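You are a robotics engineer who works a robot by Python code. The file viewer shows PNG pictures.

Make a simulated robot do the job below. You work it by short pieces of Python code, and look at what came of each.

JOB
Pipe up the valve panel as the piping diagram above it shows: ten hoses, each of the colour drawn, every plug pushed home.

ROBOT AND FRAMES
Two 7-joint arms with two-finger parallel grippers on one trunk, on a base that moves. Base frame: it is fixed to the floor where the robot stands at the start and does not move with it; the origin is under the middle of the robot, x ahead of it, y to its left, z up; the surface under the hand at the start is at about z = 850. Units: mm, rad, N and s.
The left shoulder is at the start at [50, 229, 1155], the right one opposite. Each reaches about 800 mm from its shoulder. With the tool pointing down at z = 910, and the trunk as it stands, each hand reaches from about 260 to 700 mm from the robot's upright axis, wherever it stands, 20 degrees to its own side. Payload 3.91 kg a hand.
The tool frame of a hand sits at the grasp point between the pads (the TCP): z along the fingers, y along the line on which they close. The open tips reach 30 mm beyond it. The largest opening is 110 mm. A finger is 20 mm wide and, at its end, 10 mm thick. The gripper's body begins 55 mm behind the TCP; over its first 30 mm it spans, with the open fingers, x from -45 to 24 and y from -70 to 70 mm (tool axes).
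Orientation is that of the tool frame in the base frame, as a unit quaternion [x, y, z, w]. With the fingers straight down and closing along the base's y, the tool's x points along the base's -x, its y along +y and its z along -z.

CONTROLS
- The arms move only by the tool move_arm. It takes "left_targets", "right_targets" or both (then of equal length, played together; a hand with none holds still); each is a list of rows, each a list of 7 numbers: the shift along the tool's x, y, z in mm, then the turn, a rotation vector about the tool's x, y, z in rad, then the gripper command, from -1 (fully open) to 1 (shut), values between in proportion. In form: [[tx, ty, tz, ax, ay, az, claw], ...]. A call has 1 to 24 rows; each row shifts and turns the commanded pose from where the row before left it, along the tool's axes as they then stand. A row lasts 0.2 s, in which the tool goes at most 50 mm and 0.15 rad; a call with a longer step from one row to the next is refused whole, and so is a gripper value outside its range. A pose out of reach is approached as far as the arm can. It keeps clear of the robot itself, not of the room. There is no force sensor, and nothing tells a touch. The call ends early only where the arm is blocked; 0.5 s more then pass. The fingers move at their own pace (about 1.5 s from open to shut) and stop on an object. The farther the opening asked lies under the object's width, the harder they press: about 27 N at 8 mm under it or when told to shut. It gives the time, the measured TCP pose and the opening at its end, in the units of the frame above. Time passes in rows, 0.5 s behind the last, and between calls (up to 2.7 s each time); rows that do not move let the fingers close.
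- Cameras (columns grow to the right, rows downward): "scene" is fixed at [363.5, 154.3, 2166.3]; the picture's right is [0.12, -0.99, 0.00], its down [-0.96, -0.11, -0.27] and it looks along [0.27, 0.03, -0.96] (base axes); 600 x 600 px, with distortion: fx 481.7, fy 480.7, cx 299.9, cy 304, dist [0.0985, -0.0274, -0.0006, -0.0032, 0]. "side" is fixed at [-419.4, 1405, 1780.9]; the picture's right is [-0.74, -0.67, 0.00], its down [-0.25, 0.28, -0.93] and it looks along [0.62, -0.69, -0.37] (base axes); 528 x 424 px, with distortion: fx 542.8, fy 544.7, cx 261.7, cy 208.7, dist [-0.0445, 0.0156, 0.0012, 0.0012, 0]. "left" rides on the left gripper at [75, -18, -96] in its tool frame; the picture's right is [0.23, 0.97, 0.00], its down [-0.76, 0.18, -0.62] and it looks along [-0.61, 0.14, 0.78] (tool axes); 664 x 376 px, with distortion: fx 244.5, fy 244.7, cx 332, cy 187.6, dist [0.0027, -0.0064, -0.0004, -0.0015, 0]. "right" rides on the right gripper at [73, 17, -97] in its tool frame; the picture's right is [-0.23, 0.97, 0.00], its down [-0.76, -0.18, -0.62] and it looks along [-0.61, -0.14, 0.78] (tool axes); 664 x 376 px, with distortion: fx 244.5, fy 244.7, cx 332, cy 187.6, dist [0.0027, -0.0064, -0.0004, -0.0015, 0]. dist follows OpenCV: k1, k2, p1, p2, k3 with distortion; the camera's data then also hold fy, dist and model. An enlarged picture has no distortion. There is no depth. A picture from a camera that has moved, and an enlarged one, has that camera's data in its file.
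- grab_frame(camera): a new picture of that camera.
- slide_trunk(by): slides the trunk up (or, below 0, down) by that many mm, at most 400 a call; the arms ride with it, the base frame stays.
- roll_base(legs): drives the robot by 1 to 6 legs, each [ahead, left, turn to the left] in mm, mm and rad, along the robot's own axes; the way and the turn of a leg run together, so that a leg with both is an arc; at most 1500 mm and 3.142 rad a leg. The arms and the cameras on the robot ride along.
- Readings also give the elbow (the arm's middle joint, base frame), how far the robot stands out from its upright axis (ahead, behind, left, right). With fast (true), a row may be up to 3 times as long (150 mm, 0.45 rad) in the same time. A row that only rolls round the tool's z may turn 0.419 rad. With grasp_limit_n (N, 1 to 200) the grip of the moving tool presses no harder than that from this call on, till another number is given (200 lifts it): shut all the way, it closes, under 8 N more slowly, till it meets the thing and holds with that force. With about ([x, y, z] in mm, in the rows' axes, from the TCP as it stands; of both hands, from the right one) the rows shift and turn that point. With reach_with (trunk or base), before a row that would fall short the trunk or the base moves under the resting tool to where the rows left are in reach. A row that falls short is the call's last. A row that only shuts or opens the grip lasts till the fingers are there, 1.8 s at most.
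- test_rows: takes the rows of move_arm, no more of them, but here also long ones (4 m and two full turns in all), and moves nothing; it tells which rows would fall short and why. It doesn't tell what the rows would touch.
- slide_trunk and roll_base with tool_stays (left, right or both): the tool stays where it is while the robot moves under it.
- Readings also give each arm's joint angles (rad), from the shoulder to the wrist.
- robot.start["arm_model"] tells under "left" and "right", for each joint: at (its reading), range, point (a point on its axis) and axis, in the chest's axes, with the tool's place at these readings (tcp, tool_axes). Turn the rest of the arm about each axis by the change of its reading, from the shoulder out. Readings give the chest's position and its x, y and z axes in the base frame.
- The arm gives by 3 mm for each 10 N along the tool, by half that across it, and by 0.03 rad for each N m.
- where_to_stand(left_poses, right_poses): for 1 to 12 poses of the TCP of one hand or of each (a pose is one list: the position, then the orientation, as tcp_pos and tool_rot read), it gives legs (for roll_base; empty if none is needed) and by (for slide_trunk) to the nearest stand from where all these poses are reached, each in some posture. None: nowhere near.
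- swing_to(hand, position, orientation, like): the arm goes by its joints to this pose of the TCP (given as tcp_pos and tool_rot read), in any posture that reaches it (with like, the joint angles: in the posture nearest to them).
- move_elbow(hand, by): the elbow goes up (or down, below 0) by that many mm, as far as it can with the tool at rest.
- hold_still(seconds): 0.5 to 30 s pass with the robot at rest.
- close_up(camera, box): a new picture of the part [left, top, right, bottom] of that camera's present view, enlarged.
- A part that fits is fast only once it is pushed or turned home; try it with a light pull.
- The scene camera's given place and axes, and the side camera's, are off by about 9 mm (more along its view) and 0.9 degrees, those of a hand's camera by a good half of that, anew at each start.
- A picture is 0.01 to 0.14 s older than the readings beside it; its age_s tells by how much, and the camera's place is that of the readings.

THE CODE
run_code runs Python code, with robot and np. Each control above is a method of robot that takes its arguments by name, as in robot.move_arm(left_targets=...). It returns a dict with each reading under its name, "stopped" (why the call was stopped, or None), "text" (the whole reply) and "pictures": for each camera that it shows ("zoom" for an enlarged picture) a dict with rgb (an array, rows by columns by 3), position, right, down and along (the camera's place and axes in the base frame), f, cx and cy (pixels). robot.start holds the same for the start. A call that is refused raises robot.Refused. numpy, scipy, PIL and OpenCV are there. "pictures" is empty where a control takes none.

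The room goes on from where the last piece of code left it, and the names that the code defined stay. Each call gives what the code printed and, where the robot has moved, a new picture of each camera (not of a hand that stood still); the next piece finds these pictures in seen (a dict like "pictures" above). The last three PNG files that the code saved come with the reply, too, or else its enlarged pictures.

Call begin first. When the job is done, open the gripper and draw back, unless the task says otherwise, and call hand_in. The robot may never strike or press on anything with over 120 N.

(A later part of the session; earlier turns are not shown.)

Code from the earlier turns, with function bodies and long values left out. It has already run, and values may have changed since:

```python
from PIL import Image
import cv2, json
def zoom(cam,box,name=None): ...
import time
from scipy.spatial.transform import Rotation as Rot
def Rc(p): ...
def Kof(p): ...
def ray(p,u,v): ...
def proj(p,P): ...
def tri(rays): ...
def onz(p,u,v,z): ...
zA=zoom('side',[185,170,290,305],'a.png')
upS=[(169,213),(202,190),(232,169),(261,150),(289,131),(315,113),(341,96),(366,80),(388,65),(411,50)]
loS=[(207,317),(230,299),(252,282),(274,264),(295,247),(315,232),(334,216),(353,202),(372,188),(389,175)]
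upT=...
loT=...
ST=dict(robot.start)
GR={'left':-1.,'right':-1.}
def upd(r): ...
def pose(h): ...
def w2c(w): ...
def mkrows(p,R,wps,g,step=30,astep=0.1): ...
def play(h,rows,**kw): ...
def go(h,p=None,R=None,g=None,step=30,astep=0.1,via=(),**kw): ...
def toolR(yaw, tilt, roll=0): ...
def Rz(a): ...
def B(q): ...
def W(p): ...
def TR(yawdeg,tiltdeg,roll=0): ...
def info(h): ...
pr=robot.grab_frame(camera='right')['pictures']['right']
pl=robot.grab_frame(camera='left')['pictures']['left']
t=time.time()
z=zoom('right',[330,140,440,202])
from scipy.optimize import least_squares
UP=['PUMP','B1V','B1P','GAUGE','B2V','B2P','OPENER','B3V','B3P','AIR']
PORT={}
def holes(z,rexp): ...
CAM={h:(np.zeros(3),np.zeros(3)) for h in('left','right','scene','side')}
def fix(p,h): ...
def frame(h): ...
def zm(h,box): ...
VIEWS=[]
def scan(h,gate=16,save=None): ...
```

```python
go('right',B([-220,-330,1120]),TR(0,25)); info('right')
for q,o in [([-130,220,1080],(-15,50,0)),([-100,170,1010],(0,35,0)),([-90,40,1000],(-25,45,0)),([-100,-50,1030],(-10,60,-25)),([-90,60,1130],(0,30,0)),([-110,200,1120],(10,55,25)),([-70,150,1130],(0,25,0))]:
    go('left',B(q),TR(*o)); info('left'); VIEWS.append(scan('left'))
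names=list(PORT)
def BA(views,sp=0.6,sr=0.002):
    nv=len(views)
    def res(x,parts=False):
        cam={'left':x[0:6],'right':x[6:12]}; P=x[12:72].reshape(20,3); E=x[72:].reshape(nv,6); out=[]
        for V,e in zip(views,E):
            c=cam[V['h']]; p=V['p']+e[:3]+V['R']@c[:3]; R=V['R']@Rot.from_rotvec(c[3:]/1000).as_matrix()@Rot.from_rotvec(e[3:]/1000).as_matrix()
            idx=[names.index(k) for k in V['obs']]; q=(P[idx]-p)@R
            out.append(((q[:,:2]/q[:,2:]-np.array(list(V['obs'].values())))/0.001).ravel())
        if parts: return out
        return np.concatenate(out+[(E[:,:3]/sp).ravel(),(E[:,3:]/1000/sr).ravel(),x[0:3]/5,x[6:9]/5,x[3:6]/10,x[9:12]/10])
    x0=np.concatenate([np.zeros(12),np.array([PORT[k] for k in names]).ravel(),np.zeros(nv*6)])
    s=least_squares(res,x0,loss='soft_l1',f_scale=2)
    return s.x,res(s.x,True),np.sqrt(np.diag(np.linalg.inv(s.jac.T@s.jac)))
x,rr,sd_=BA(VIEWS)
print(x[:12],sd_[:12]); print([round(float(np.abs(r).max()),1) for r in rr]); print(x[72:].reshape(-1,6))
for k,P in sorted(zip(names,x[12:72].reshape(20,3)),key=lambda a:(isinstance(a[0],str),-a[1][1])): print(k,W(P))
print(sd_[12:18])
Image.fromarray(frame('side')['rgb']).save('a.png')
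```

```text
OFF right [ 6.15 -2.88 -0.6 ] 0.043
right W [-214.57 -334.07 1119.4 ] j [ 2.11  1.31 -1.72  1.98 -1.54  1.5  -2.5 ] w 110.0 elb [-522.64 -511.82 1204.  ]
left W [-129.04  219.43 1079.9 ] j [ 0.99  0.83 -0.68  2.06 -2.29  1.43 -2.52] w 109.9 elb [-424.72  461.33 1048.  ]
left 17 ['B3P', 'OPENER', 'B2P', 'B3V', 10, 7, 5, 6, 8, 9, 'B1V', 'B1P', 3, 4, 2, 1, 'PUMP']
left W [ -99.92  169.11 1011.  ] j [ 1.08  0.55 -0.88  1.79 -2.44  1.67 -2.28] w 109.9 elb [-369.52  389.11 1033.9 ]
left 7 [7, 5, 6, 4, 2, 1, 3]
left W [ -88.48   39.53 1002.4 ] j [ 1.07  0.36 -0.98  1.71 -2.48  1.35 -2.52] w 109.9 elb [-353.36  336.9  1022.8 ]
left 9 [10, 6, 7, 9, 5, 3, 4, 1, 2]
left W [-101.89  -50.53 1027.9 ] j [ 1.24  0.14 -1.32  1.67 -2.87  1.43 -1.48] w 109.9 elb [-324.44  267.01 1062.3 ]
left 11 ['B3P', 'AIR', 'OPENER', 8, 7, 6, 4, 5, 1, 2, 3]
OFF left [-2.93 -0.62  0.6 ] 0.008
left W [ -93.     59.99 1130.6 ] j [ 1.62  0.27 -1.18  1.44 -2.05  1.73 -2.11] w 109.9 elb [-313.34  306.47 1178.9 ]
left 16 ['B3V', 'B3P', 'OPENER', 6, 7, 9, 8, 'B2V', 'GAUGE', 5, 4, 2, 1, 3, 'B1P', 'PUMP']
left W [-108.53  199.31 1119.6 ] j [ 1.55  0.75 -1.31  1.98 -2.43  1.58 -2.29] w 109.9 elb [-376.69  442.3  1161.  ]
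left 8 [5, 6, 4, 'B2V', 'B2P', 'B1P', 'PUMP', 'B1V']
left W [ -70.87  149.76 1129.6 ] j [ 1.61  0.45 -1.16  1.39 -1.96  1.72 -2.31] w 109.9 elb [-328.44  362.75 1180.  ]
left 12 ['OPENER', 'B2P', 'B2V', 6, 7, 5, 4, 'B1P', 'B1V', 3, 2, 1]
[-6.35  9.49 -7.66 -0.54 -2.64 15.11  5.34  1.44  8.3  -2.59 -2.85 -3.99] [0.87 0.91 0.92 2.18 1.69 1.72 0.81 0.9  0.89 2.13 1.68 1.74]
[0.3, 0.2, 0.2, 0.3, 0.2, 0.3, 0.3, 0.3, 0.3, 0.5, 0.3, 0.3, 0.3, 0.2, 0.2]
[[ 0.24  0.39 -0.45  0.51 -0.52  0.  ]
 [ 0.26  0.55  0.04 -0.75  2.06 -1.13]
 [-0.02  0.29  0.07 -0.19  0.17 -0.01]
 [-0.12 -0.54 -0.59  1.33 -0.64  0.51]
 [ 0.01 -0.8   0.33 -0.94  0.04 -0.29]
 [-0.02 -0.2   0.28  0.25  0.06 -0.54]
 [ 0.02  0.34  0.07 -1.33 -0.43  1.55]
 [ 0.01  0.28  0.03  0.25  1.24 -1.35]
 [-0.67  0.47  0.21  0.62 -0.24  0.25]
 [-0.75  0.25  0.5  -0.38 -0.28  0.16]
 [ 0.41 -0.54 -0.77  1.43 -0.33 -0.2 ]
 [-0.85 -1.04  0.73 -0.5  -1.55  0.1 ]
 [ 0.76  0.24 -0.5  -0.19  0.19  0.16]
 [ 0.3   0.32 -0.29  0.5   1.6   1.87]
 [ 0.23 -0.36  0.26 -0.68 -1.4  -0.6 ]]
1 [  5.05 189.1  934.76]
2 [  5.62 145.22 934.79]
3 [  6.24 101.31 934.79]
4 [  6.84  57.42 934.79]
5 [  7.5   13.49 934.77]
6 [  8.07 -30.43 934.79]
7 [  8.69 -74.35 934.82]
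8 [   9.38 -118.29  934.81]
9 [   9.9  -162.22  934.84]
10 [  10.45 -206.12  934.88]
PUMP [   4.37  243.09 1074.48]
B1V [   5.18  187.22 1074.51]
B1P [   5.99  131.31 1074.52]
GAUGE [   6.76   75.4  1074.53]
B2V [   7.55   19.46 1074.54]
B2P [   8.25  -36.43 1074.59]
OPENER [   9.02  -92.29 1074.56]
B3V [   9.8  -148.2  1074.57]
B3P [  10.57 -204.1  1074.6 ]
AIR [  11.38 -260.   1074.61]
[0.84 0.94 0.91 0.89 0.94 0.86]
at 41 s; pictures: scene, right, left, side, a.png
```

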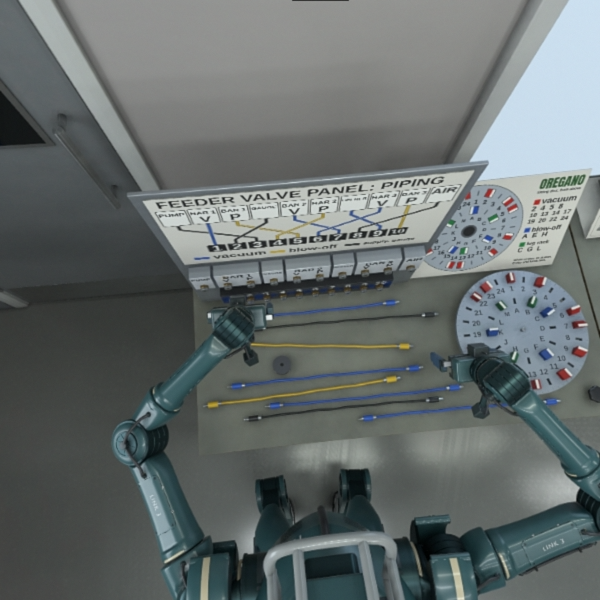

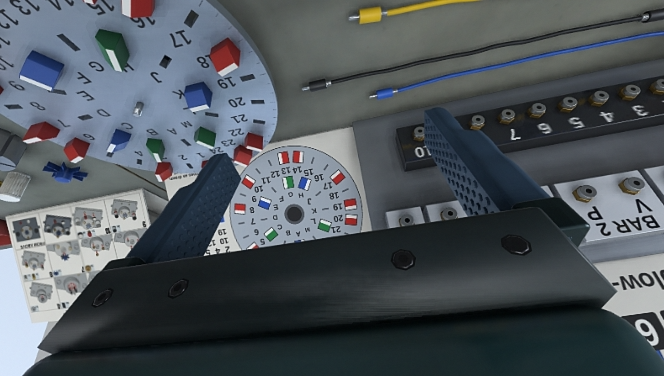

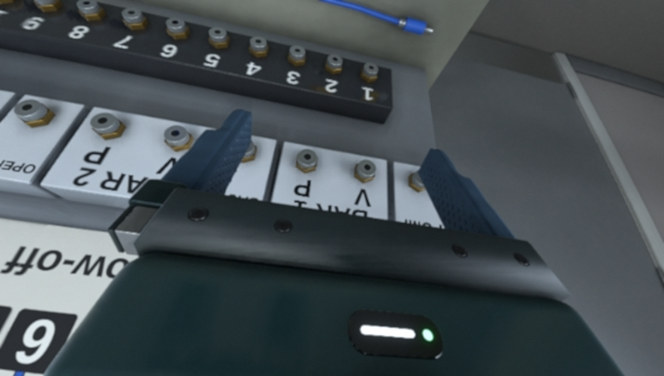

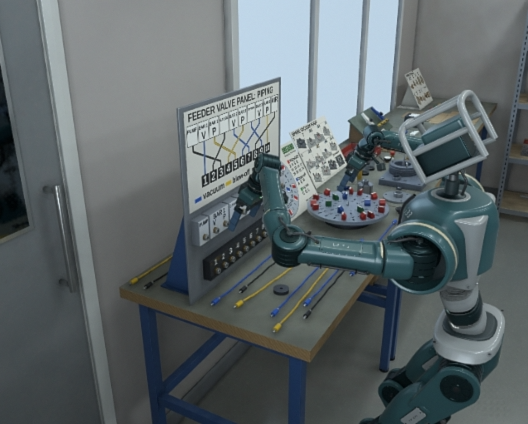

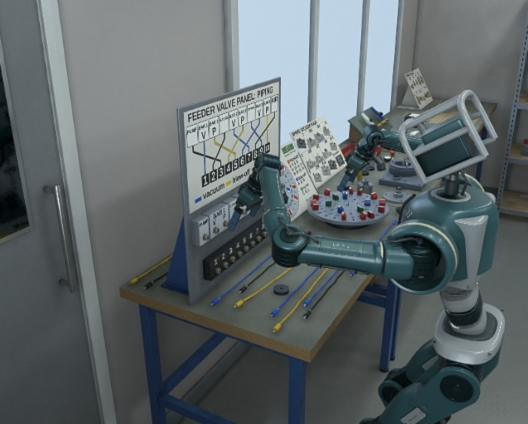

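```python
PW={}
for i in range(10):
    PW[i+1]=np.array([0,(4.5-i)*44,0.]); PW[UP[i]]=np.array([0,(4.5-i)*56,140.])
def BA2(views,x0,sp=0.55,sr=0.0015):
    nv=len(views)
    def res(x,parts=False):
        cam={'left':x[0:6],'right':x[6:12]}; E=x[16:].reshape(nv,6); out=[]
        for V,e in zip(views,E):
            c=cam[V['h']]; p=V['p']+e[:3]+V['R']@c[:3]; R=V['R']@Rot.from_rotvec(c[3:]/1000).as_matrix()@Rot.from_rotvec(e[3:]/1000).as_matrix()
            P=np.array([PW[k] for k in V['obs']])@Rz(x[15]/1000).T+x[12:15]; q=(P-p)@R
            out.append(((q[:,:2]/q[:,2:]-np.array(list(V['obs'].values())))/0.0005).ravel())
        if parts: return out
        return np.concatenate(out+[(E[:,:3]/sp).ravel(),(E[:,3:]/1000/sr).ravel(),x[0:3]/6,x[6:9]/6,x[3:6]/10,x[9:12]/10])
    s=least_squares(res,np.concatenate([x0,np.zeros(nv*6)]),loss='soft_l1',f_scale=2)
    return s.x,res(s.x,True),np.sqrt(np.diag(np.linalg.inv(s.jac.T@s.jac)))
x2,rr,sd_=BA2(VIEWS,np.concatenate([x[:12],B([7.8,-8.5,935]),[220]]))
print(x2[:16],sd_[:16]); print([round(float(np.abs(r).max()),1) for r in rr])
CAM['left']=(x2[0:3],x2[3:6]/1000); CAM['right']=(x2[6:9],x2[9:12]/1000)
WO=np.array([x2[12],x2[13],0]); WY=x2[15]/1000; ZL=x2[14]
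PORT={k:B(v+[0,0,ZL]) for k,v in PW.items()}
def calfix(cam,obs):
    def res(c):
        CAM[cam]=(c[:3],c[3:]/1000); o=[]
        for (z,u,v),P in obs: o+=list((proj(fix(z,cam),P)[0]-[u,v])/z['f']/0.0006)
        return np.array(o+list(c[:3]/9)+list(c[3:]/16))
    s=least_squares(res,np.zeros(6)); r=res(s.x); print(cam,s.x,np.abs(r[:-6]).max())
obsT=[(t,PORT[UP[i]]) for i,t in enumerate(upT)]+[(t,PORT[i+1]) for i,t in enumerate(loT)]
obsS=[((zA,*t),PORT[UP[i]]) for i,t in enumerate(upS)]+[((zA,*t),PORT[i+1]) for i,t in enumerate(loS)]
calfix('scene',obsT); calfix('side',obsS)
sc=frame('scene')
ends={'h1':((220,320),(391,302)),'h2':((258,329),(429,315)),'h3':((229,343),(404,346)),'h4':((237,386),(414,368)),'h5':((213,405),(392,380)),'h6':((276,406),(454,388)),'h7':((254,418),(433,400)),'h8':((368,418),(551,402))}
for k,(a,b) in ends.items(): print(k,W(onz(sc,*a,858)),W(onz(sc,*b,858)))
for u,v in [(199,455),(193,300),(600,417),(282,365),(523,330),(456,330)]: print(u,v,W(onz(sc,u,v,850)))
go('left',B([-130,300,1080]),TR(0,20))
go('right',B([-130,-190,960]),TR(0,0)); info('right')
```

```text
[ -6.02   9.61  -8.07  -0.93  -2.8   15.48   5.35   1.3    7.8   -3.45  -3.18  -3.75 739.41 176.42 934.68 219.44] [0.67 0.67 0.67 0.72 1.26 0.6  0.66 0.67 0.65 0.8  1.27 0.62 0.62 0.61 0.65 1.16]
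[0.5, 0.3, 0.4, 0.4, 0.4, 0.5, 0.5, 0.3, 0.5, 0.6, 0.4, 0.3, 0.6, 0.3, 0.3]
scene [ -1.49 -10.33 -23.33  -2.73   2.6   -0.42] 1.4343047214398983
side [  0.83   4.15   0.98 -10.82   3.84  12.22] 0.9303670403329855
h1 [-19.98 250.51 858.  ] [ -15.62 -240.94  858.  ]
h2 [-56.96 145.64 858.  ] [ -64.52 -342.14  858.  ]
h3 [-88.89 229.2  858.  ] [-146.24 -257.47  858.  ]
h4 [-210.3   214.37  858.  ] [-209.79 -274.83  858.  ]
h5 [-254.02  281.3   858.  ] [-236.58 -209.54  858.  ]
h6 [-274.52  113.14  858.  ] [-273.67 -373.01  858.  ]
h7 [-299.61  174.28  858.  ] [-300.04 -310.92  858.  ]
h8 [-330.35 -129.79  858.  ] [-332.76 -619.23  858.  ]
199 455 [-377.27  324.21  850.  ]
193 300 [ 49.25 325.05 850.  ]
600 417 [-381.23 -738.2   850.  ]
282 365 [-164.45   87.42  850.  ]
523 330 [-131.41 -596.37  850.  ]
456 330 [-113.52 -412.2   850.  ]
right W [-131.83 -190.49  960.8 ] j [ 1.71  0.64 -1.81  1.4  -1.44  1.43 -2.41] w 110.0 elb [-367.54 -371.72 1190.4 ]
at 45 s; pictures: scene, right, left, side
```

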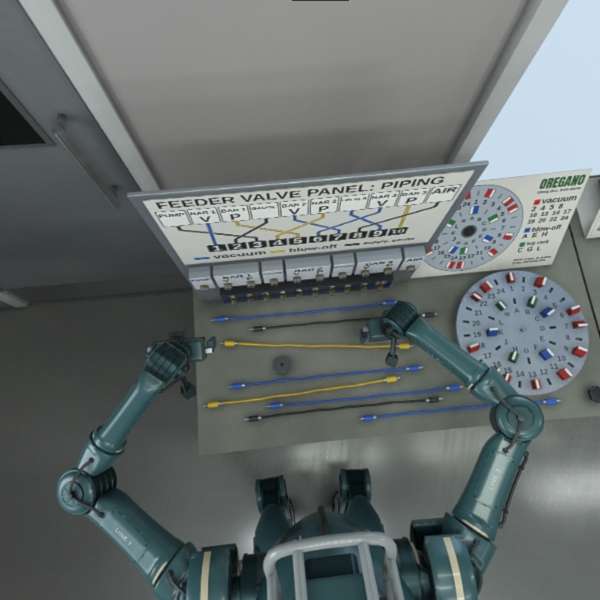

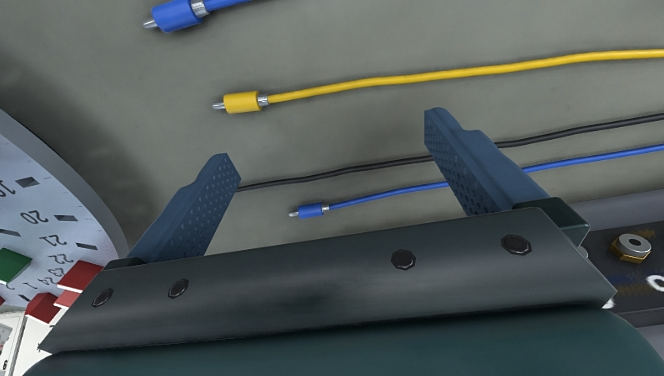

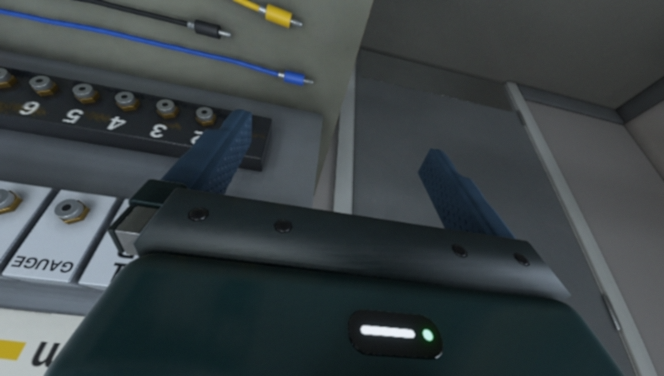

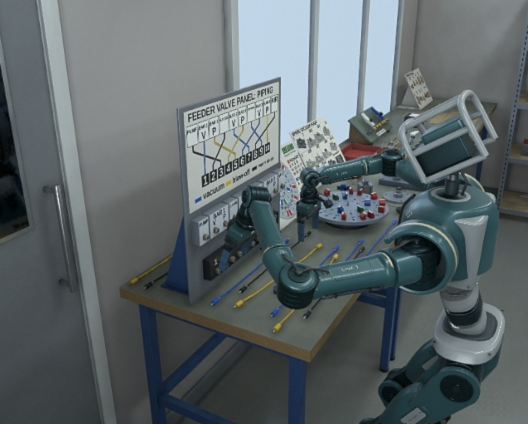

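```python
def look(h,P,mm=90,name=None):
    f=frame(h); u,v=proj(f,P)[0]; d=(np.array(P)-f['position'])@f['along']; H,Wd=f['rgb'].shape[:2]
    bw=max(Wd/6,mm*f['f']/d); bh=bw*H/Wd
    l=np.clip(u-bw/2,0,Wd-bw); t=np.clip(v-bh/2,0,H-bh)
    z=zm(h,[l,t,l+bw,t+bh])
    if name: Image.fromarray(z['rgb']).save(name)
    return z
P3=B([-146,-257,858])
v1=look('right',P3,name='a.png')
go('right',B([-146,-247,950]),TR(-90,25)); go('right',B([-146,-247,930]),TR(-90,25)); info('right')
v2=look('right',P3,name='b.png')
v3=look('scene',P3,name='c.png')
```

```text
right W [-144.13 -248.4   930.  ] j [ 1.74  0.58 -2.01  1.45 -1.67  1.57 -0.72] w 110.0 elb [-357.86 -358.21 1192.4 ]
at 49 s; pictures: scene, right, side, a.png, b.png, c.png
```

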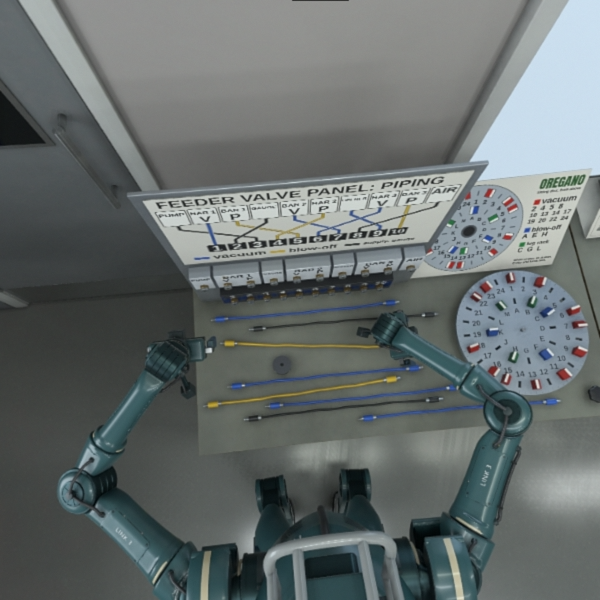

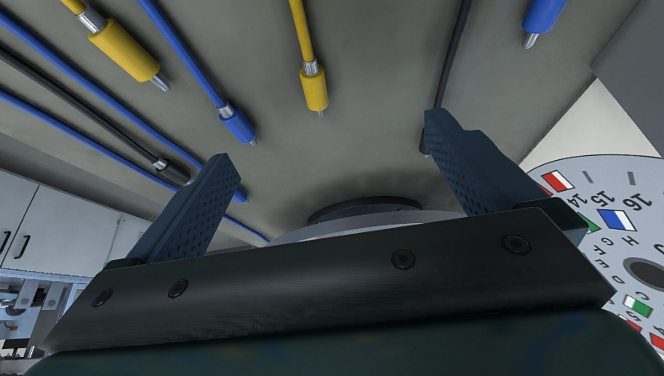

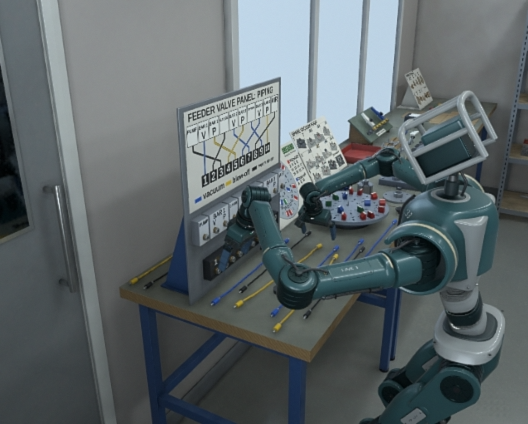

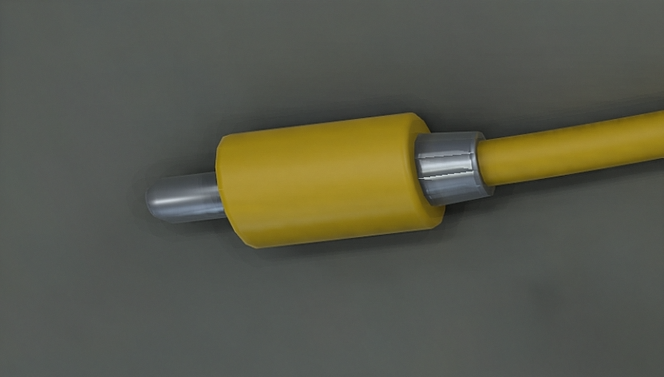

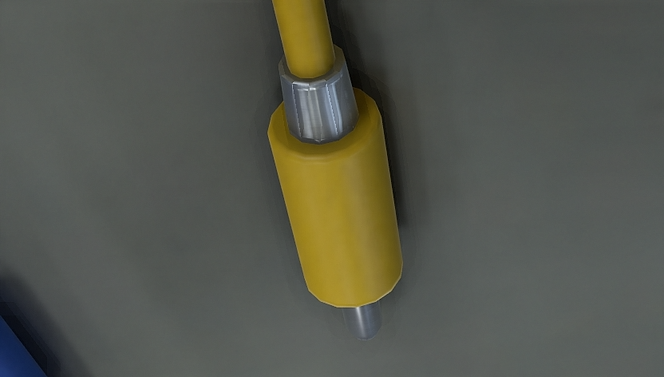

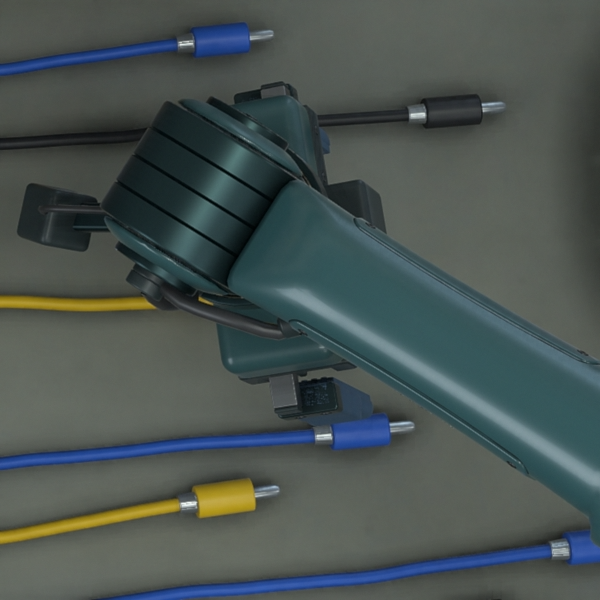

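```python
def cmask(rgb,col):
    a=cv2.GaussianBlur(rgb,(0,0),1.0).astype(float); R_,G_,B_=a[...,0],a[...,1],a[...,2]
    if col=='yellow': m=((R_+G_)/2-B_)/((R_+G_)/2+25)>0.38
    elif col=='blue': m=(B_-(R_+G_)/2)/(B_+25)>0.36
    else: m=(a.max(2)<BLK[0])&((G_-(R_+B_)/2)<BLK[1])
    return cv2.morphologyEx(m.astype(np.uint8),cv2.MORPH_OPEN,np.ones((3,3),np.uint8))
BLK=[62,1.5]
TH=np.linspace(0,2*np.pi,72,endpoint=False)
def cylpts(c,d,r,a0,a1):
    u=np.cross(d,[0.3,0.2,1.]);u/=np.linalg.norm(u);v=np.cross(d,u)
    ring=r*(np.outer(np.cos(TH),u)+np.outer(np.sin(TH),v))
    return np.vstack([c+a0*d+ring,c+a1*d+ring])
def pj(z,P):
    q=(P-z['position'])@np.stack([z['right'],z['down'],z['along']],1); return q[:,:2]/q[:,2:]*z['f']+[z['cx'],z['cy']]
def hull(z,P):
    uv=pj(z,P); return uv[cv2.convexHull(uv.astype(np.float32),returnPoints=False)[:,0]]
def sdist(H,pts):
    e=np.roll(H,-1,0)-H; n=np.stack([e[:,1],-e[:,0]],1); n/=np.linalg.norm(n,axis=1)[:,None]+1e-12
    if np.mean(np.sum(n*(H-H.mean(0)),1))<0: n=-n
    return (pts@n.T-np.sum(n*H,1)).max(1)
def bodypts(c,d,r,L): return np.vstack([cylpts(c,d,r,-L/2+0.6,L/2-0.6),cylpts(c,d,r-0.6,-L/2,L/2)])
def edges(z,col):
    m=cmask(z['rgb'],col); cs,_=cv2.findContours(m,cv2.RETR_EXTERNAL,cv2.CHAIN_APPROX_NONE)
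    p=np.vstack([c[::3,0] for c in cs if len(c)>80]).astype(float)
    return p[(p[:,0]>1)&(p[:,1]>1)&(p[:,0]<m.shape[1]-2)&(p[:,1]<m.shape[0]-2)]
def fitcyl(zs,col,model,x0,prior=None,gates=(5,3,1.5,0.8,0.5)):
    E=[edges(z,col) for z in zs]; x=np.array(x0,float)
    for gate in gates:
        c,d,r,L=model(x); sel=[]
        for z,e in zip(zs,E):
            k=z['f']/np.linalg.norm(c-z['position'])
            s=sdist(hull(z,bodypts(c,d,r,L)),e); fe=sdist(hull(z,cylpts(c,d,5.6,-L/2-40,-L/2)),e)
            sel.append((e[(np.abs(s)<gate*k)&(fe>0)],k))
        def res(x):
            c,d,r,L=model(x); P=bodypts(c,d,r,L)
            o=[(sdist(hull(z,P),e)+0.5)/k for z,(e,k) in zip(zs,sel)]
            return np.concatenate(o+([prior(x)] if prior else []))
        s=least_squares(res,x,loss='cauchy',f_scale=gate/3,diff_step=None,x_scale=1.0); x=s.x
    return x,np.sqrt(np.mean(s.fun**2)),[len(e) for e,k in sel]
def drawcyl(z,c,d,r,L,name=None,sp=15):
    im=z['rgb'].copy()
    for P,cl in((bodypts(c,d,r,L),(255,0,0)),(cylpts(c,d,3,L/2,L/2+sp),(0,255,0))):
        cv2.polylines(im,[np.round(hull(z,P)).astype(np.int32)],True,cl,1)
    if name: Image.fromarray(im).save(name)
    return im
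def dvec(yaw,pit=0):
    y,p=np.radians([yaw,pit]); return Rz(WY)@np.array([np.cos(y)*np.cos(p),np.sin(y)*np.cos(p),np.sin(p)])
mod=lambda x:(B(x[:3]),dvec(x[3],x[4]),x[5],x[6])
x,e,n=fitcyl([v1,v2],'yellow',mod,[-146,-257,858,-90,0,8.5,28]); print(x,e,n)
drawcyl(v1,*mod(x),name='a.png');drawcyl(v2,*mod(x),name='b.png')
print(W(tri([ray(v1,146,198),ray(v2,367,336)])[0]))
```

```text
[-145.89 -258.31  853.4   -96.74    0.76    7.51   26.56] 0.09851153370817253 [172, 99]
[-149.44 -283.59  858.44]
at 49 s; pictures: a.png, b.png
```

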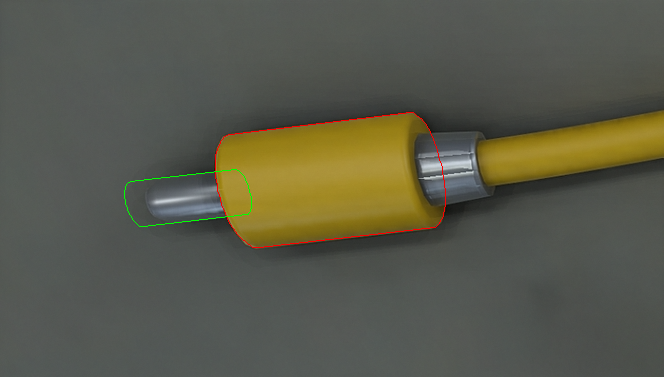

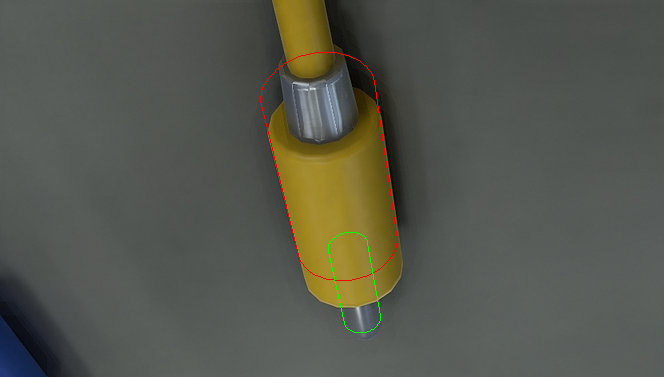

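```python
def fitcyl(zs,col,model,x0,prior=None,gates=(4,4,3,2,1.2,0.7,0.5),excl=None):
    E=[edges(z,col) for z in zs]; x=np.array(x0,float)
    if excl is not None: E=[e[excl(z,e)] for z,e in zip(zs,E)]
    for gate in gates:
        c,d,r,L=model(x); sel=[]
        for z,e in zip(zs,E):
            k=z['f']/((c-z['position'])@z['along'])
            s=sdist(hull(z,bodypts(c,d,r,L)),e); fe=sdist(hull(z,cylpts(c,d,5.4+gate/4,-L/2-40,-L/2)),e)
            sel.append((e[(np.abs(s)<gate*k)&(fe>0)],k))
        def res(x):
            c,d,r,L=model(x); P=bodypts(c,d,r,L)
            o=[(sdist(hull(z,P),e)+0.5)/k for z,(e,k) in zip(zs,sel)]
            return np.concatenate(o+([prior(x)] if prior else []))
        s=least_squares(res,x,loss='soft_l1',f_scale=gate/2,x_scale=1.0); x=s.x
    return x,round(float(np.sqrt(np.mean(s.fun**2))),2),[len(e) for e,k in sel]
x,e,n=fitcyl([v1,v2],'yellow',mod,[-146,-259,858,-97,0,7.5,26]); print(x,e,n)
drawcyl(v1,*mod(x),name='a.png',sp=13);drawcyl(v2,*mod(x),name='b.png',sp=13)
```

```text
[-145.9  -258.41  853.42  -96.85    1.34    7.51   26.34] 0.1 [162, 101]
at 49 s; pictures: a.png, b.png
```

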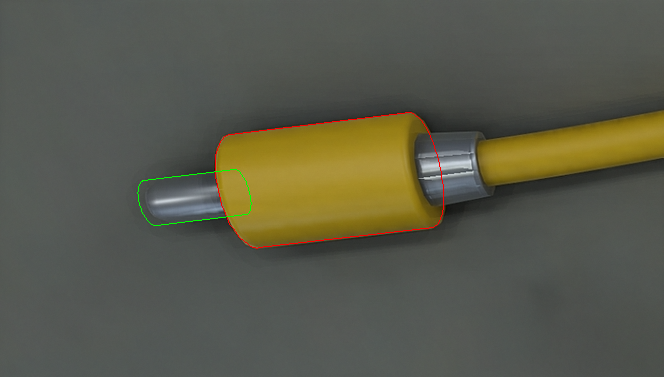

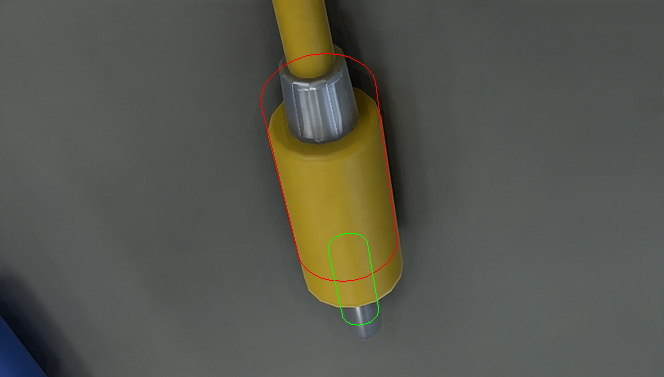

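```python
xa,e,n=fitcyl([v1],'yellow',lambda x:(B([x[0],x[1],857.5]),dvec(x[2],x[3]),x[4],x[5]),[-146,-258,-97,0,7.5,26]); print(xa,e,n)
xb,e,n=fitcyl([v2],'yellow',lambda x:(B([x[0],x[1],857.5]),dvec(x[2],x[3]),x[4],x[5]),[-146,-258,-97,0,7.5,26]); print(xb,e,n)
xa,e,n=fitcyl([v1],'yellow',lambda x:(B([x[0],x[1],857.5]),dvec(x[2],0),x[3],x[4]),[-146,-258,-97,7.5,26]); print(xa,e,n)
xb,e,n=fitcyl([v2],'yellow',lambda x:(B([x[0],x[1],857.5]),dvec(x[2],0),x[3],x[4]),[-146,-258,-97,7.5,26]); print(xb,e,n)
drawcyl(v1,B([xa[0],xa[1],857.5]),dvec(xa[2]),xa[3],xa[4],name='a.png',sp=12);drawcyl(v2,B([xb[0],xb[1],857.5]),dvec(xb[2]),xb[3],xb[4],name='b.png',sp=12)
for col,q,yw in [('blue',[-210,-275],-90),('yellow',[-237,-209],-82),('black',[-64,-342],-92)]:
    for cam in('right','scene'):
        z=look(cam,B(q+[857.5]))
        try:
            x,e,n=fitcyl([z],col,lambda x:(B([x[0],x[1],857.5]),dvec(x[2],0),x[3],x[4]),q+[yw,7,26]); print(col,cam,x,e,n)
        except Exception as ex: print(col,cam,ex)
```

```text
[-146.98 -256.48  -97.16    1.97    7.32   26.05] 0.05 [172]
[-145.73 -259.8   -96.9    -2.16    7.33   26.91] 0.05 [154]
[-146.98 -256.46  -96.55    7.32   26.1 ] 0.05 [172]
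[-145.73 -259.76  -96.73    7.33   26.43] 0.05 [154]
blue right [-209.04 -276.02  -90.63    7.34   26.18] 0.06 [140]
blue scene [-210.45 -275.13  -86.49    6.72   24.46] 0.25 [25]
yellow right [-232.98 -209.53  -87.86    7.37   26.06] 0.05 [168]
yellow scene [-233.78 -207.46  -87.79    7.37   25.96] 0.14 [47]
numpy/_core/fromnumeric.py:3860: RuntimeWarning: Mean of empty slice.
  return _methods._mean(a, axis=axis, dtype=dtype,
numpy/_core/_methods.py:144: RuntimeWarning: invalid value encountered in scalar divide
  ret = ret.dtype.type(ret / rcount)
black right [ -64.62 -239.92  -89.62    4.99  242.19] nan [0]
black scene [ -71.49 1102.92  -89.67    6.1  2917.31] 0.21 [30]
at 49 s; pictures: a.png, b.png
```

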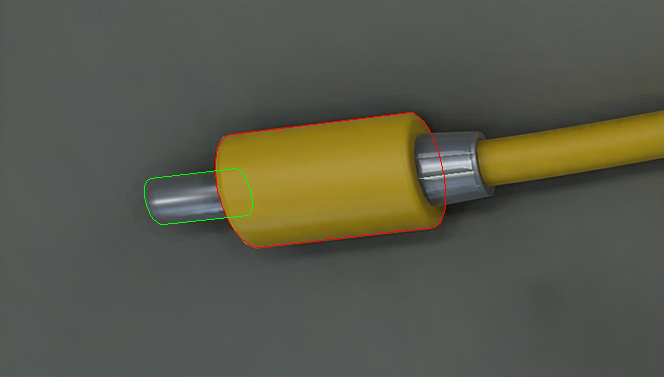

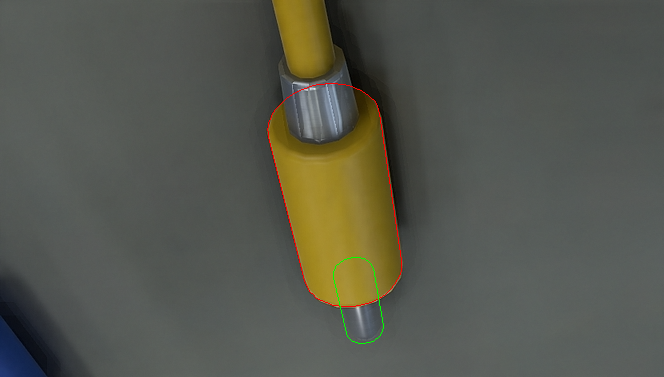

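```python
def rel(h,dW,g=None,n=1,**kw):
    p,R=pose(h)
    if g is not None: GR[h]=g
    t=R.T@(Rz(WY)@np.array(dW,float))/n
    return upd(robot.move_arm(**{h+'_targets':[list(map(float,list(t)+[0,0,0,GR[h]]))]*n},**kw))
def grip(h,w,**kw):
    GR[h]=w2c(w); return upd(robot.move_arm(**{h+'_targets':[[0,0,0,0,0,0,GR[h]]]},**kw))
grip('right',26)
go('right',B([-104,-290,910]),TR(-90,25)); go('right',B([-104,-290,888]),TR(-90,25)); info('right')
zc=pose('right')[0][2]
for i in range(11):
    rel('right',[0,0,-1]); print(round(zc-i-1,1),W(pose('right')[0]),ST['right_joint angles'])
Image.fromarray(frame('right')['rgb']).save('a.png')
rel('right',[0,0,35],n=2); info('right')
```

```text
right W [-103.7  -288.97  885.8 ] j [ 1.63  0.54 -2.03  1.18 -1.71  1.46 -0.91] w 26.4 elb [-350.34 -345.13 1163.8 ]
884.8 [-103.79 -288.95  885.9 ] [1.63, 0.539, -2.03, 1.182, -1.716, 1.454, -0.906]
883.8 [-103.47 -290.25  885.4 ] [1.628, 0.539, -2.03, 1.18, -1.716, 1.452, -0.906]
882.8 [-103.11 -290.95  884.8 ] [1.625, 0.536, -2.03, 1.173, -1.716, 1.45, -0.909]
881.8 [-103.17 -290.73  884.8 ] [1.625, 0.536, -2.03, 1.173, -1.716, 1.45, -0.909]
880.8 [-103.63 -288.68  883.5 ] [1.623, 0.536, -2.03, 1.171, -1.717, 1.449, -0.909]
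879.8 [-102.62 -290.13  882.3 ] [1.621, 0.536, -2.03, 1.169, -1.717, 1.447, -0.909]
878.8 [-101.47 -289.57  882.5 ] [1.62, 0.534, -2.03, 1.168, -1.717, 1.445, -0.909]
877.8 [-101.74 -289.41  882.5 ] [1.62, 0.536, -2.03, 1.171, -1.721, 1.443, -0.906]
876.8 [-101.65 -289.43  882.4 ] [1.618, 0.534, -2.03, 1.169, -1.719, 1.443, -0.906]
875.8 [-101.84 -289.39  882.4 ] [1.618, 0.534, -2.03, 1.169, -1.721, 1.445, -0.906]
874.8 [-101.65 -289.43  882.4 ] [1.618, 0.534, -2.03, 1.168, -1.721, 1.445, -0.908]
right W [-105.31 -290.25  912.7 ] j [ 1.68  0.56 -2.01  1.22 -1.7   1.5  -0.92] w 26.4 elb [-354.   -354.66 1177.8 ]
at 58 s; pictures: scene, right, side, a.png
```

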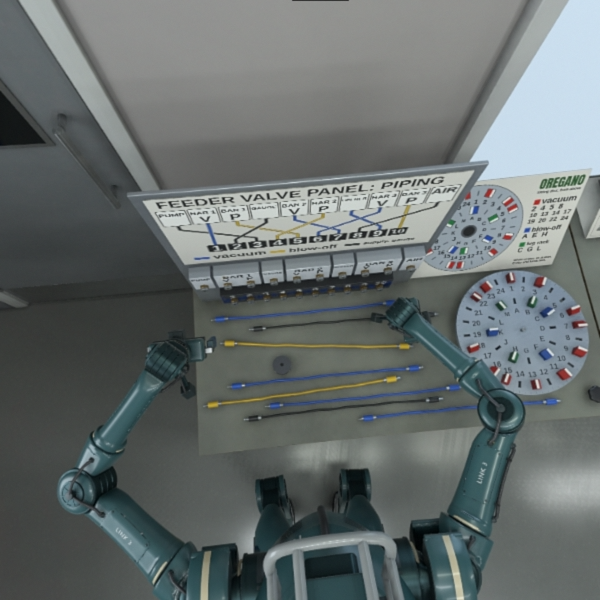

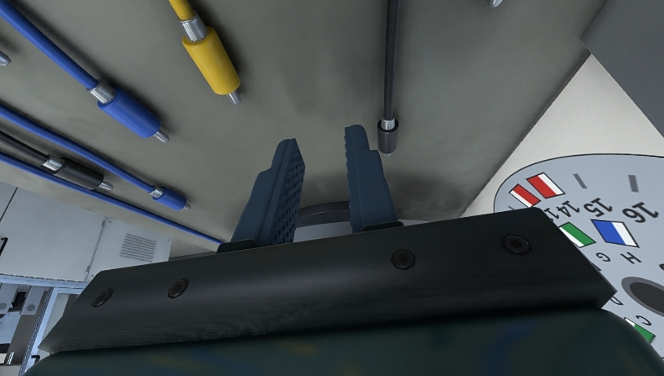

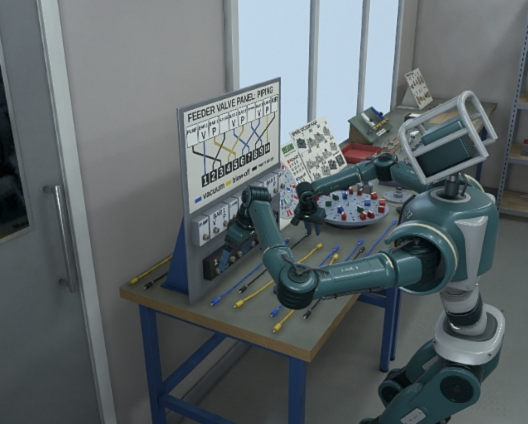

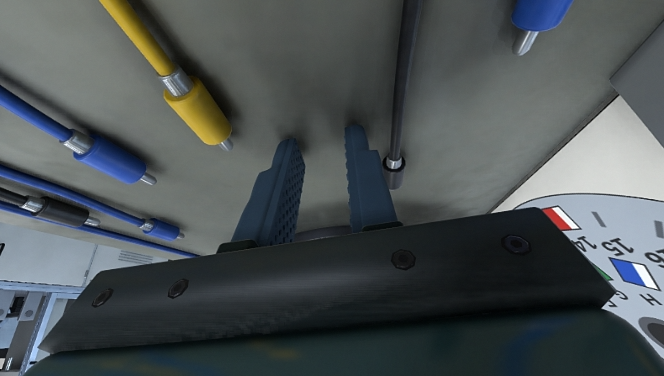

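```python
PR,PL,SP=7.35,26.1,12.0; ZP=858.4
def fit_table(h,col,q,yaw,name=None,z0=None):
    z0=ZP if z0 is None else z0
    z=look(h,B([q[0],q[1],z0]),mm=80)
    m=lambda x:(B([x[0],x[1],z0]),dvec(x[2],0),PR*x[3],PL*x[3])
    x,e,n=fitcyl([z],col,m,[q[0],q[1],yaw,1.0],prior=lambda x:np.array([(x[3]-1)*10]))
    if name: drawcyl(z,*m(x),name=name,sp=SP)
    print('plug',x[:3],'scale %.3f'%x[3],e,n); return x
def grasp_pose(x,tilt,up=0,fw=10.7):
    d=dvec(x[2]); zt=851+30*np.cos(np.radians(tilt))+10*np.sin(np.radians(abs(tilt)))+1.3
    p=B([x[0],x[1],zt+up])-d*fw; return p,TR(x[2],tilt)
def settle(h,p,R,tol=0.9,n=4,**kw):
    for i in range(n):
        p0,R0=pose(h)
        if np.linalg.norm(p0-p)<tol and Rot.from_matrix(R0.T@R).magnitude()<0.008: break
        go(h,p,R,step=15,**kw)
    return pose(h)[0]-p
grip('right',36)
x=[-146.5,-258,-96.7]
p,R=grasp_pose(x,20,up=28); go('right',p,R); print(settle('right',p,R))
x=fit_table('right','yellow',x[:2],x[2],'a.png')
p,R=grasp_pose(x,20,up=4); go('right',p,R,step=10); print(settle('right',p,R))
x=fit_table('right','yellow',x[:2],x[2],'b.png'); info('right')
```

```text
OFF right [2.61 1.04 2.39] 0.008
[0.51 0.04 0.09]
plug [-145.06 -258.07  -96.78] scale 0.992 0.06 [166]
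[-1.72 -0.    1.09]
plug [-146.38 -257.    -96.88] scale 0.978 0.06 [155]
right W [-145.48 -247.07  889.  ] j [ 1.68  0.58 -2.02  1.39 -1.63  1.48 -0.65] w 36.4 elb [-359.2  -356.37 1173.9 ]
at 64 s; pictures: scene, right, side, a.png, b.png
```

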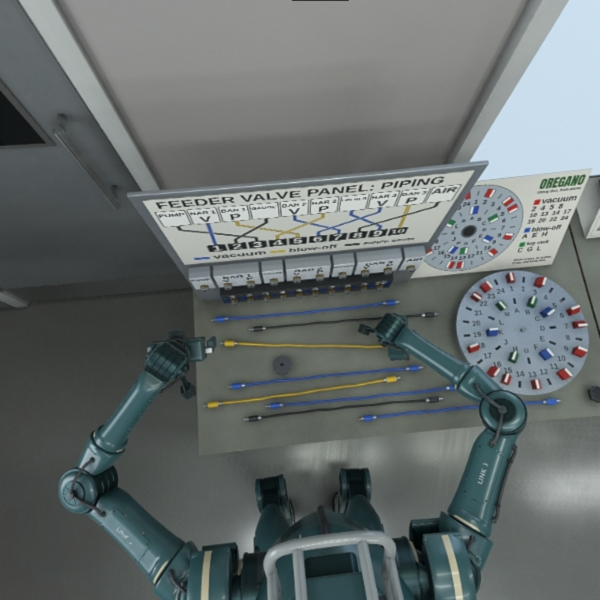

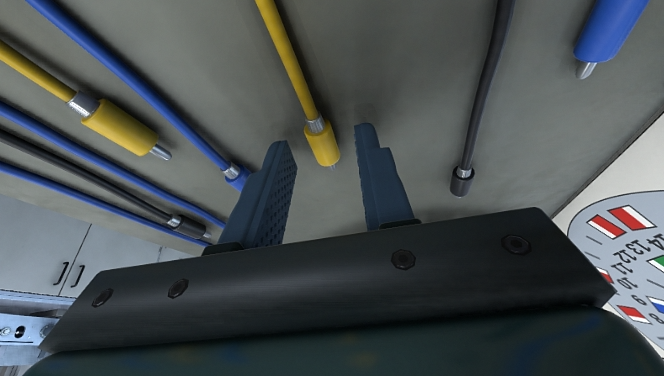

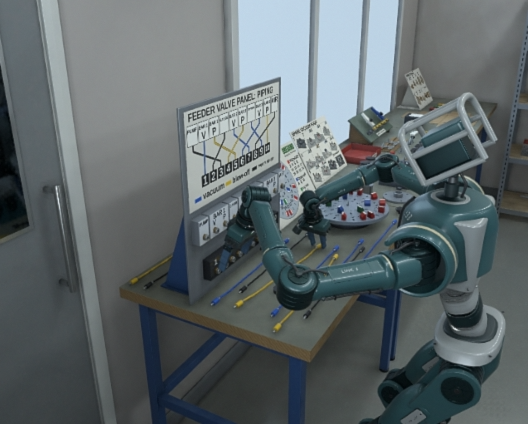

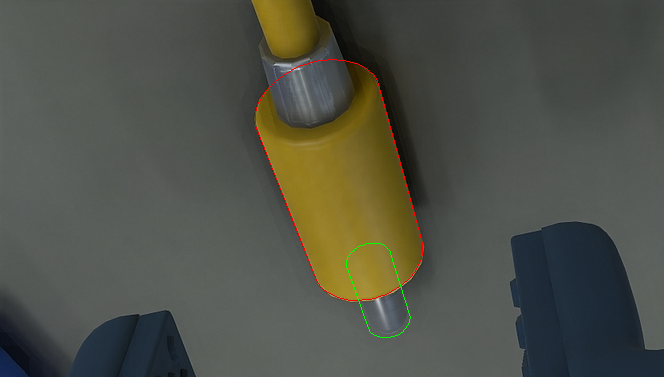

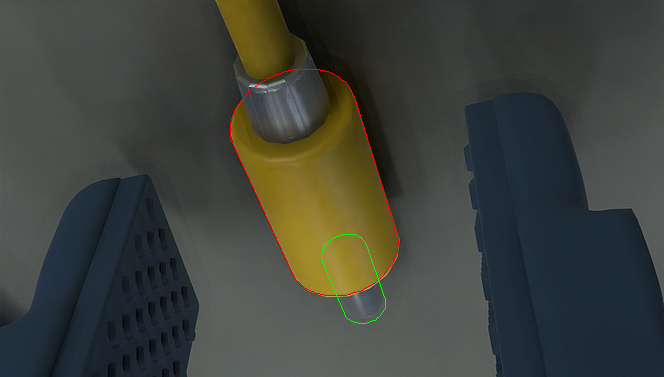

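```python
x=[-146,-257.5,-96.8]
p,R=grasp_pose(x,20); go('right',p,R,step=10); print(pose('right')[0]-p)
grip('right',0); info('right')
CT=np.array([-1.3,0,27.6])
def held(h): p,R=pose(h); return p+R@CT
za=look('right',held('right'),mm=70,name='a.png')
rel('right',[0,0,90],n=5); info('right')
zb=look('right',held('right'),mm=70,name='b.png')
```

```text
[-0.68  0.35 -0.11]
right W [-145.3  -246.29  883.9 ] j [ 1.67  0.57 -2.02  1.37 -1.63  1.47 -0.67] w 12.9 elb [-355.34 -356.1  1170.7 ]
right W [-145.35 -246.49  973.5 ] j [ 1.82  0.61 -1.96  1.42 -1.55  1.64 -0.71] w 12.9 elb [-365.89 -363.89 1210.9 ]
at 68 s; pictures: scene, right, side, a.png, b.png
```

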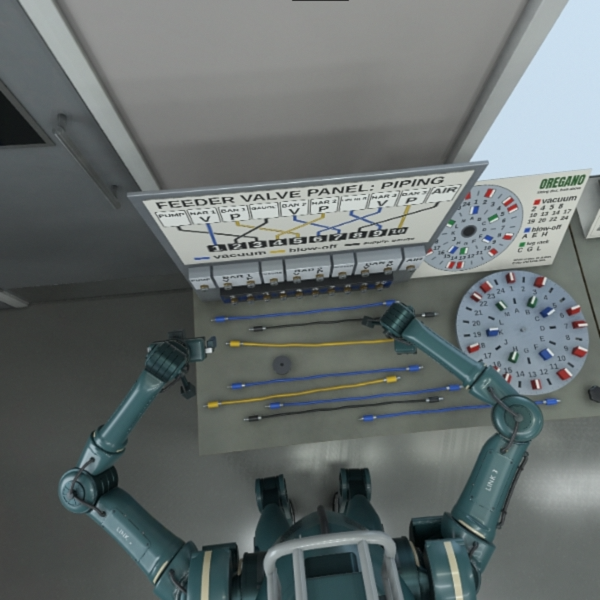

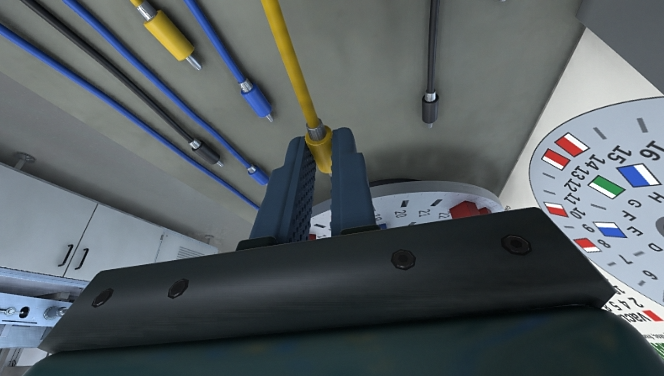

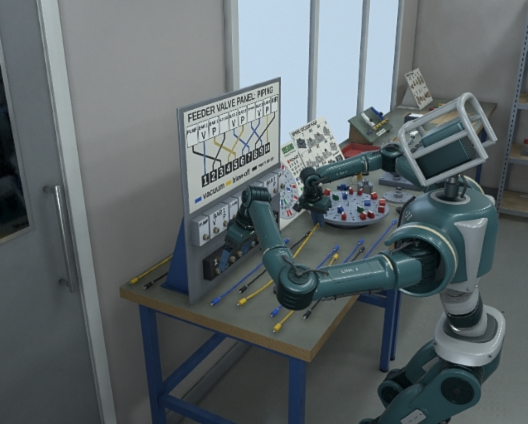

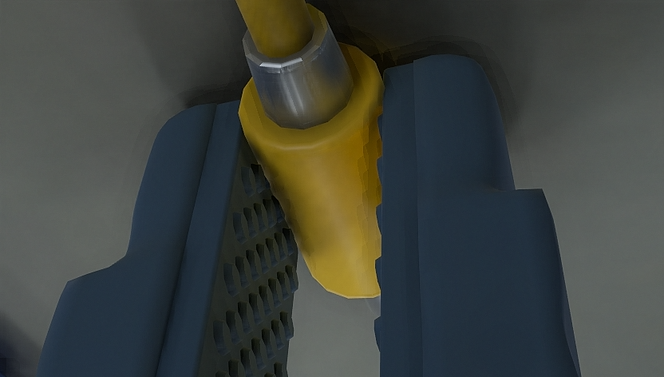

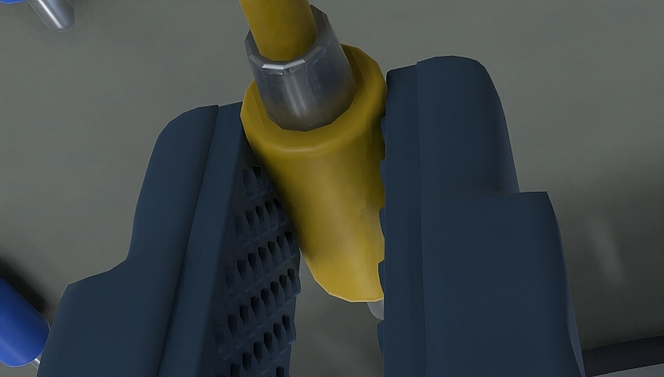

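```python
MOUNT={}
for h in('left','right'):
    vs=[V for V in VIEWS if V['h']==h]
    t=np.mean([V['tcp'][1].T@(V['p']-V['tcp'][0]) for V in vs],0); Rm=Rot.from_matrix([V['tcp'][1].T@V['R'] for V in vs]).mean().as_matrix()
    print(h,t,np.std([V['tcp'][1].T@(V['p']-V['tcp'][0]) for V in vs],0),np.std([Rot.from_matrix(Rm.T@V['tcp'][1].T@V['R']).as_rotvec() for V in vs],0)*1000)
    t=np.array({'left':[75,-18,-96.],'right':[73,17,-97.]}[h])*0.5+t*0.5
    MOUNT[h]=(t+Rm@CAM[h][0],Rm@Rot.from_rotvec(CAM[h][1]).as_matrix()); print(MOUNT[h][0])
def intool(z,h):
    q=dict(z); q['position']=MOUNT[h][0]; q['right'],q['down'],q['along']=MOUNT[h][1].T; return q
def boxpts(x0,x1,y0,y1,z0,z1): return np.array([[a,b,c] for a in(x0,x1) for b in(y0,y1) for c in(z0,z1)],float)
def tdir(pit,yaw=0):
    p,y=np.radians([pit,yaw]); return np.array([-np.cos(p)*np.cos(y),np.sin(y),np.sin(p)*np.cos(y)])
def handzoom(h):
    f=intool(robot.grab_frame(camera=h)['pictures'][h],h); u,v=proj(f,CT)[0]
    return intool(zoom(h,[int(u-60),int(v-34),int(u+60),int(v+34)]),h)
INH={}
def fit_hand(h,col,tilt=20,name=None,z=None):
    z=handzoom(h) if z is None else z
    sg=1 if h=='right' else -1
    Hf=hull(z,boxpts(-10.5,10.5,sg*4.8,sg*20,-10,30.5))
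    m=lambda x:(x[:3],tdir(x[3],x[4]),PR*0.995,PL*0.995)
    pr=lambda x:np.array([(x[1]-YH[h])/0.5,x[4]/0.5,(x[3]-tilt)/5])*0.3
    x,e,n=fitcyl([z],col,m,list(CT)+[tilt,0],prior=pr,excl=lambda z,e:sdist(Hf,e)>0,gates=(3,3,2,1.2,0.7,0.5,0.4))
    im=drawcyl(z,*m(x),sp=SP); cv2.polylines(im,[np.round(Hf).astype(np.int32)],True,(255,255,255),1)
    if name: Image.fromarray(im).save(name)
    INH[h]=(x[:3].copy(),tdir(x[3],x[4])); print('in hand',x,e,n); return x
YH={'left':0,'right':0}
fit_hand('right','yellow',name='a.png')
go('right',B([-146,-247,1130]),TR(-90,20)); info('right')
zoom('side',[200,180,400,340],'b.png');
```

```text
left [ 75.2  -17.89 -94.68] [0.39 0.91 0.88] [0.73 1.99 1.37]
[  71.31  -23.23 -107.65]
right [ 73.28  16.74 -97.86] [0.92 0.52 0.59] [1.32 1.19 0.62]
[ 66.2   20.74 -92.13]
in hand [-1.32 -0.14 29.78 19.52  0.77] 0.17 [69]
right W [-145.64 -248.27 1130.  ] j [ 2.09  0.59 -1.91  1.35 -1.43  1.84 -0.93] w 12.9 elb [-390.86 -361.91 1282.6 ]
at 69 s; pictures: scene, right, side, a.png, b.png
```

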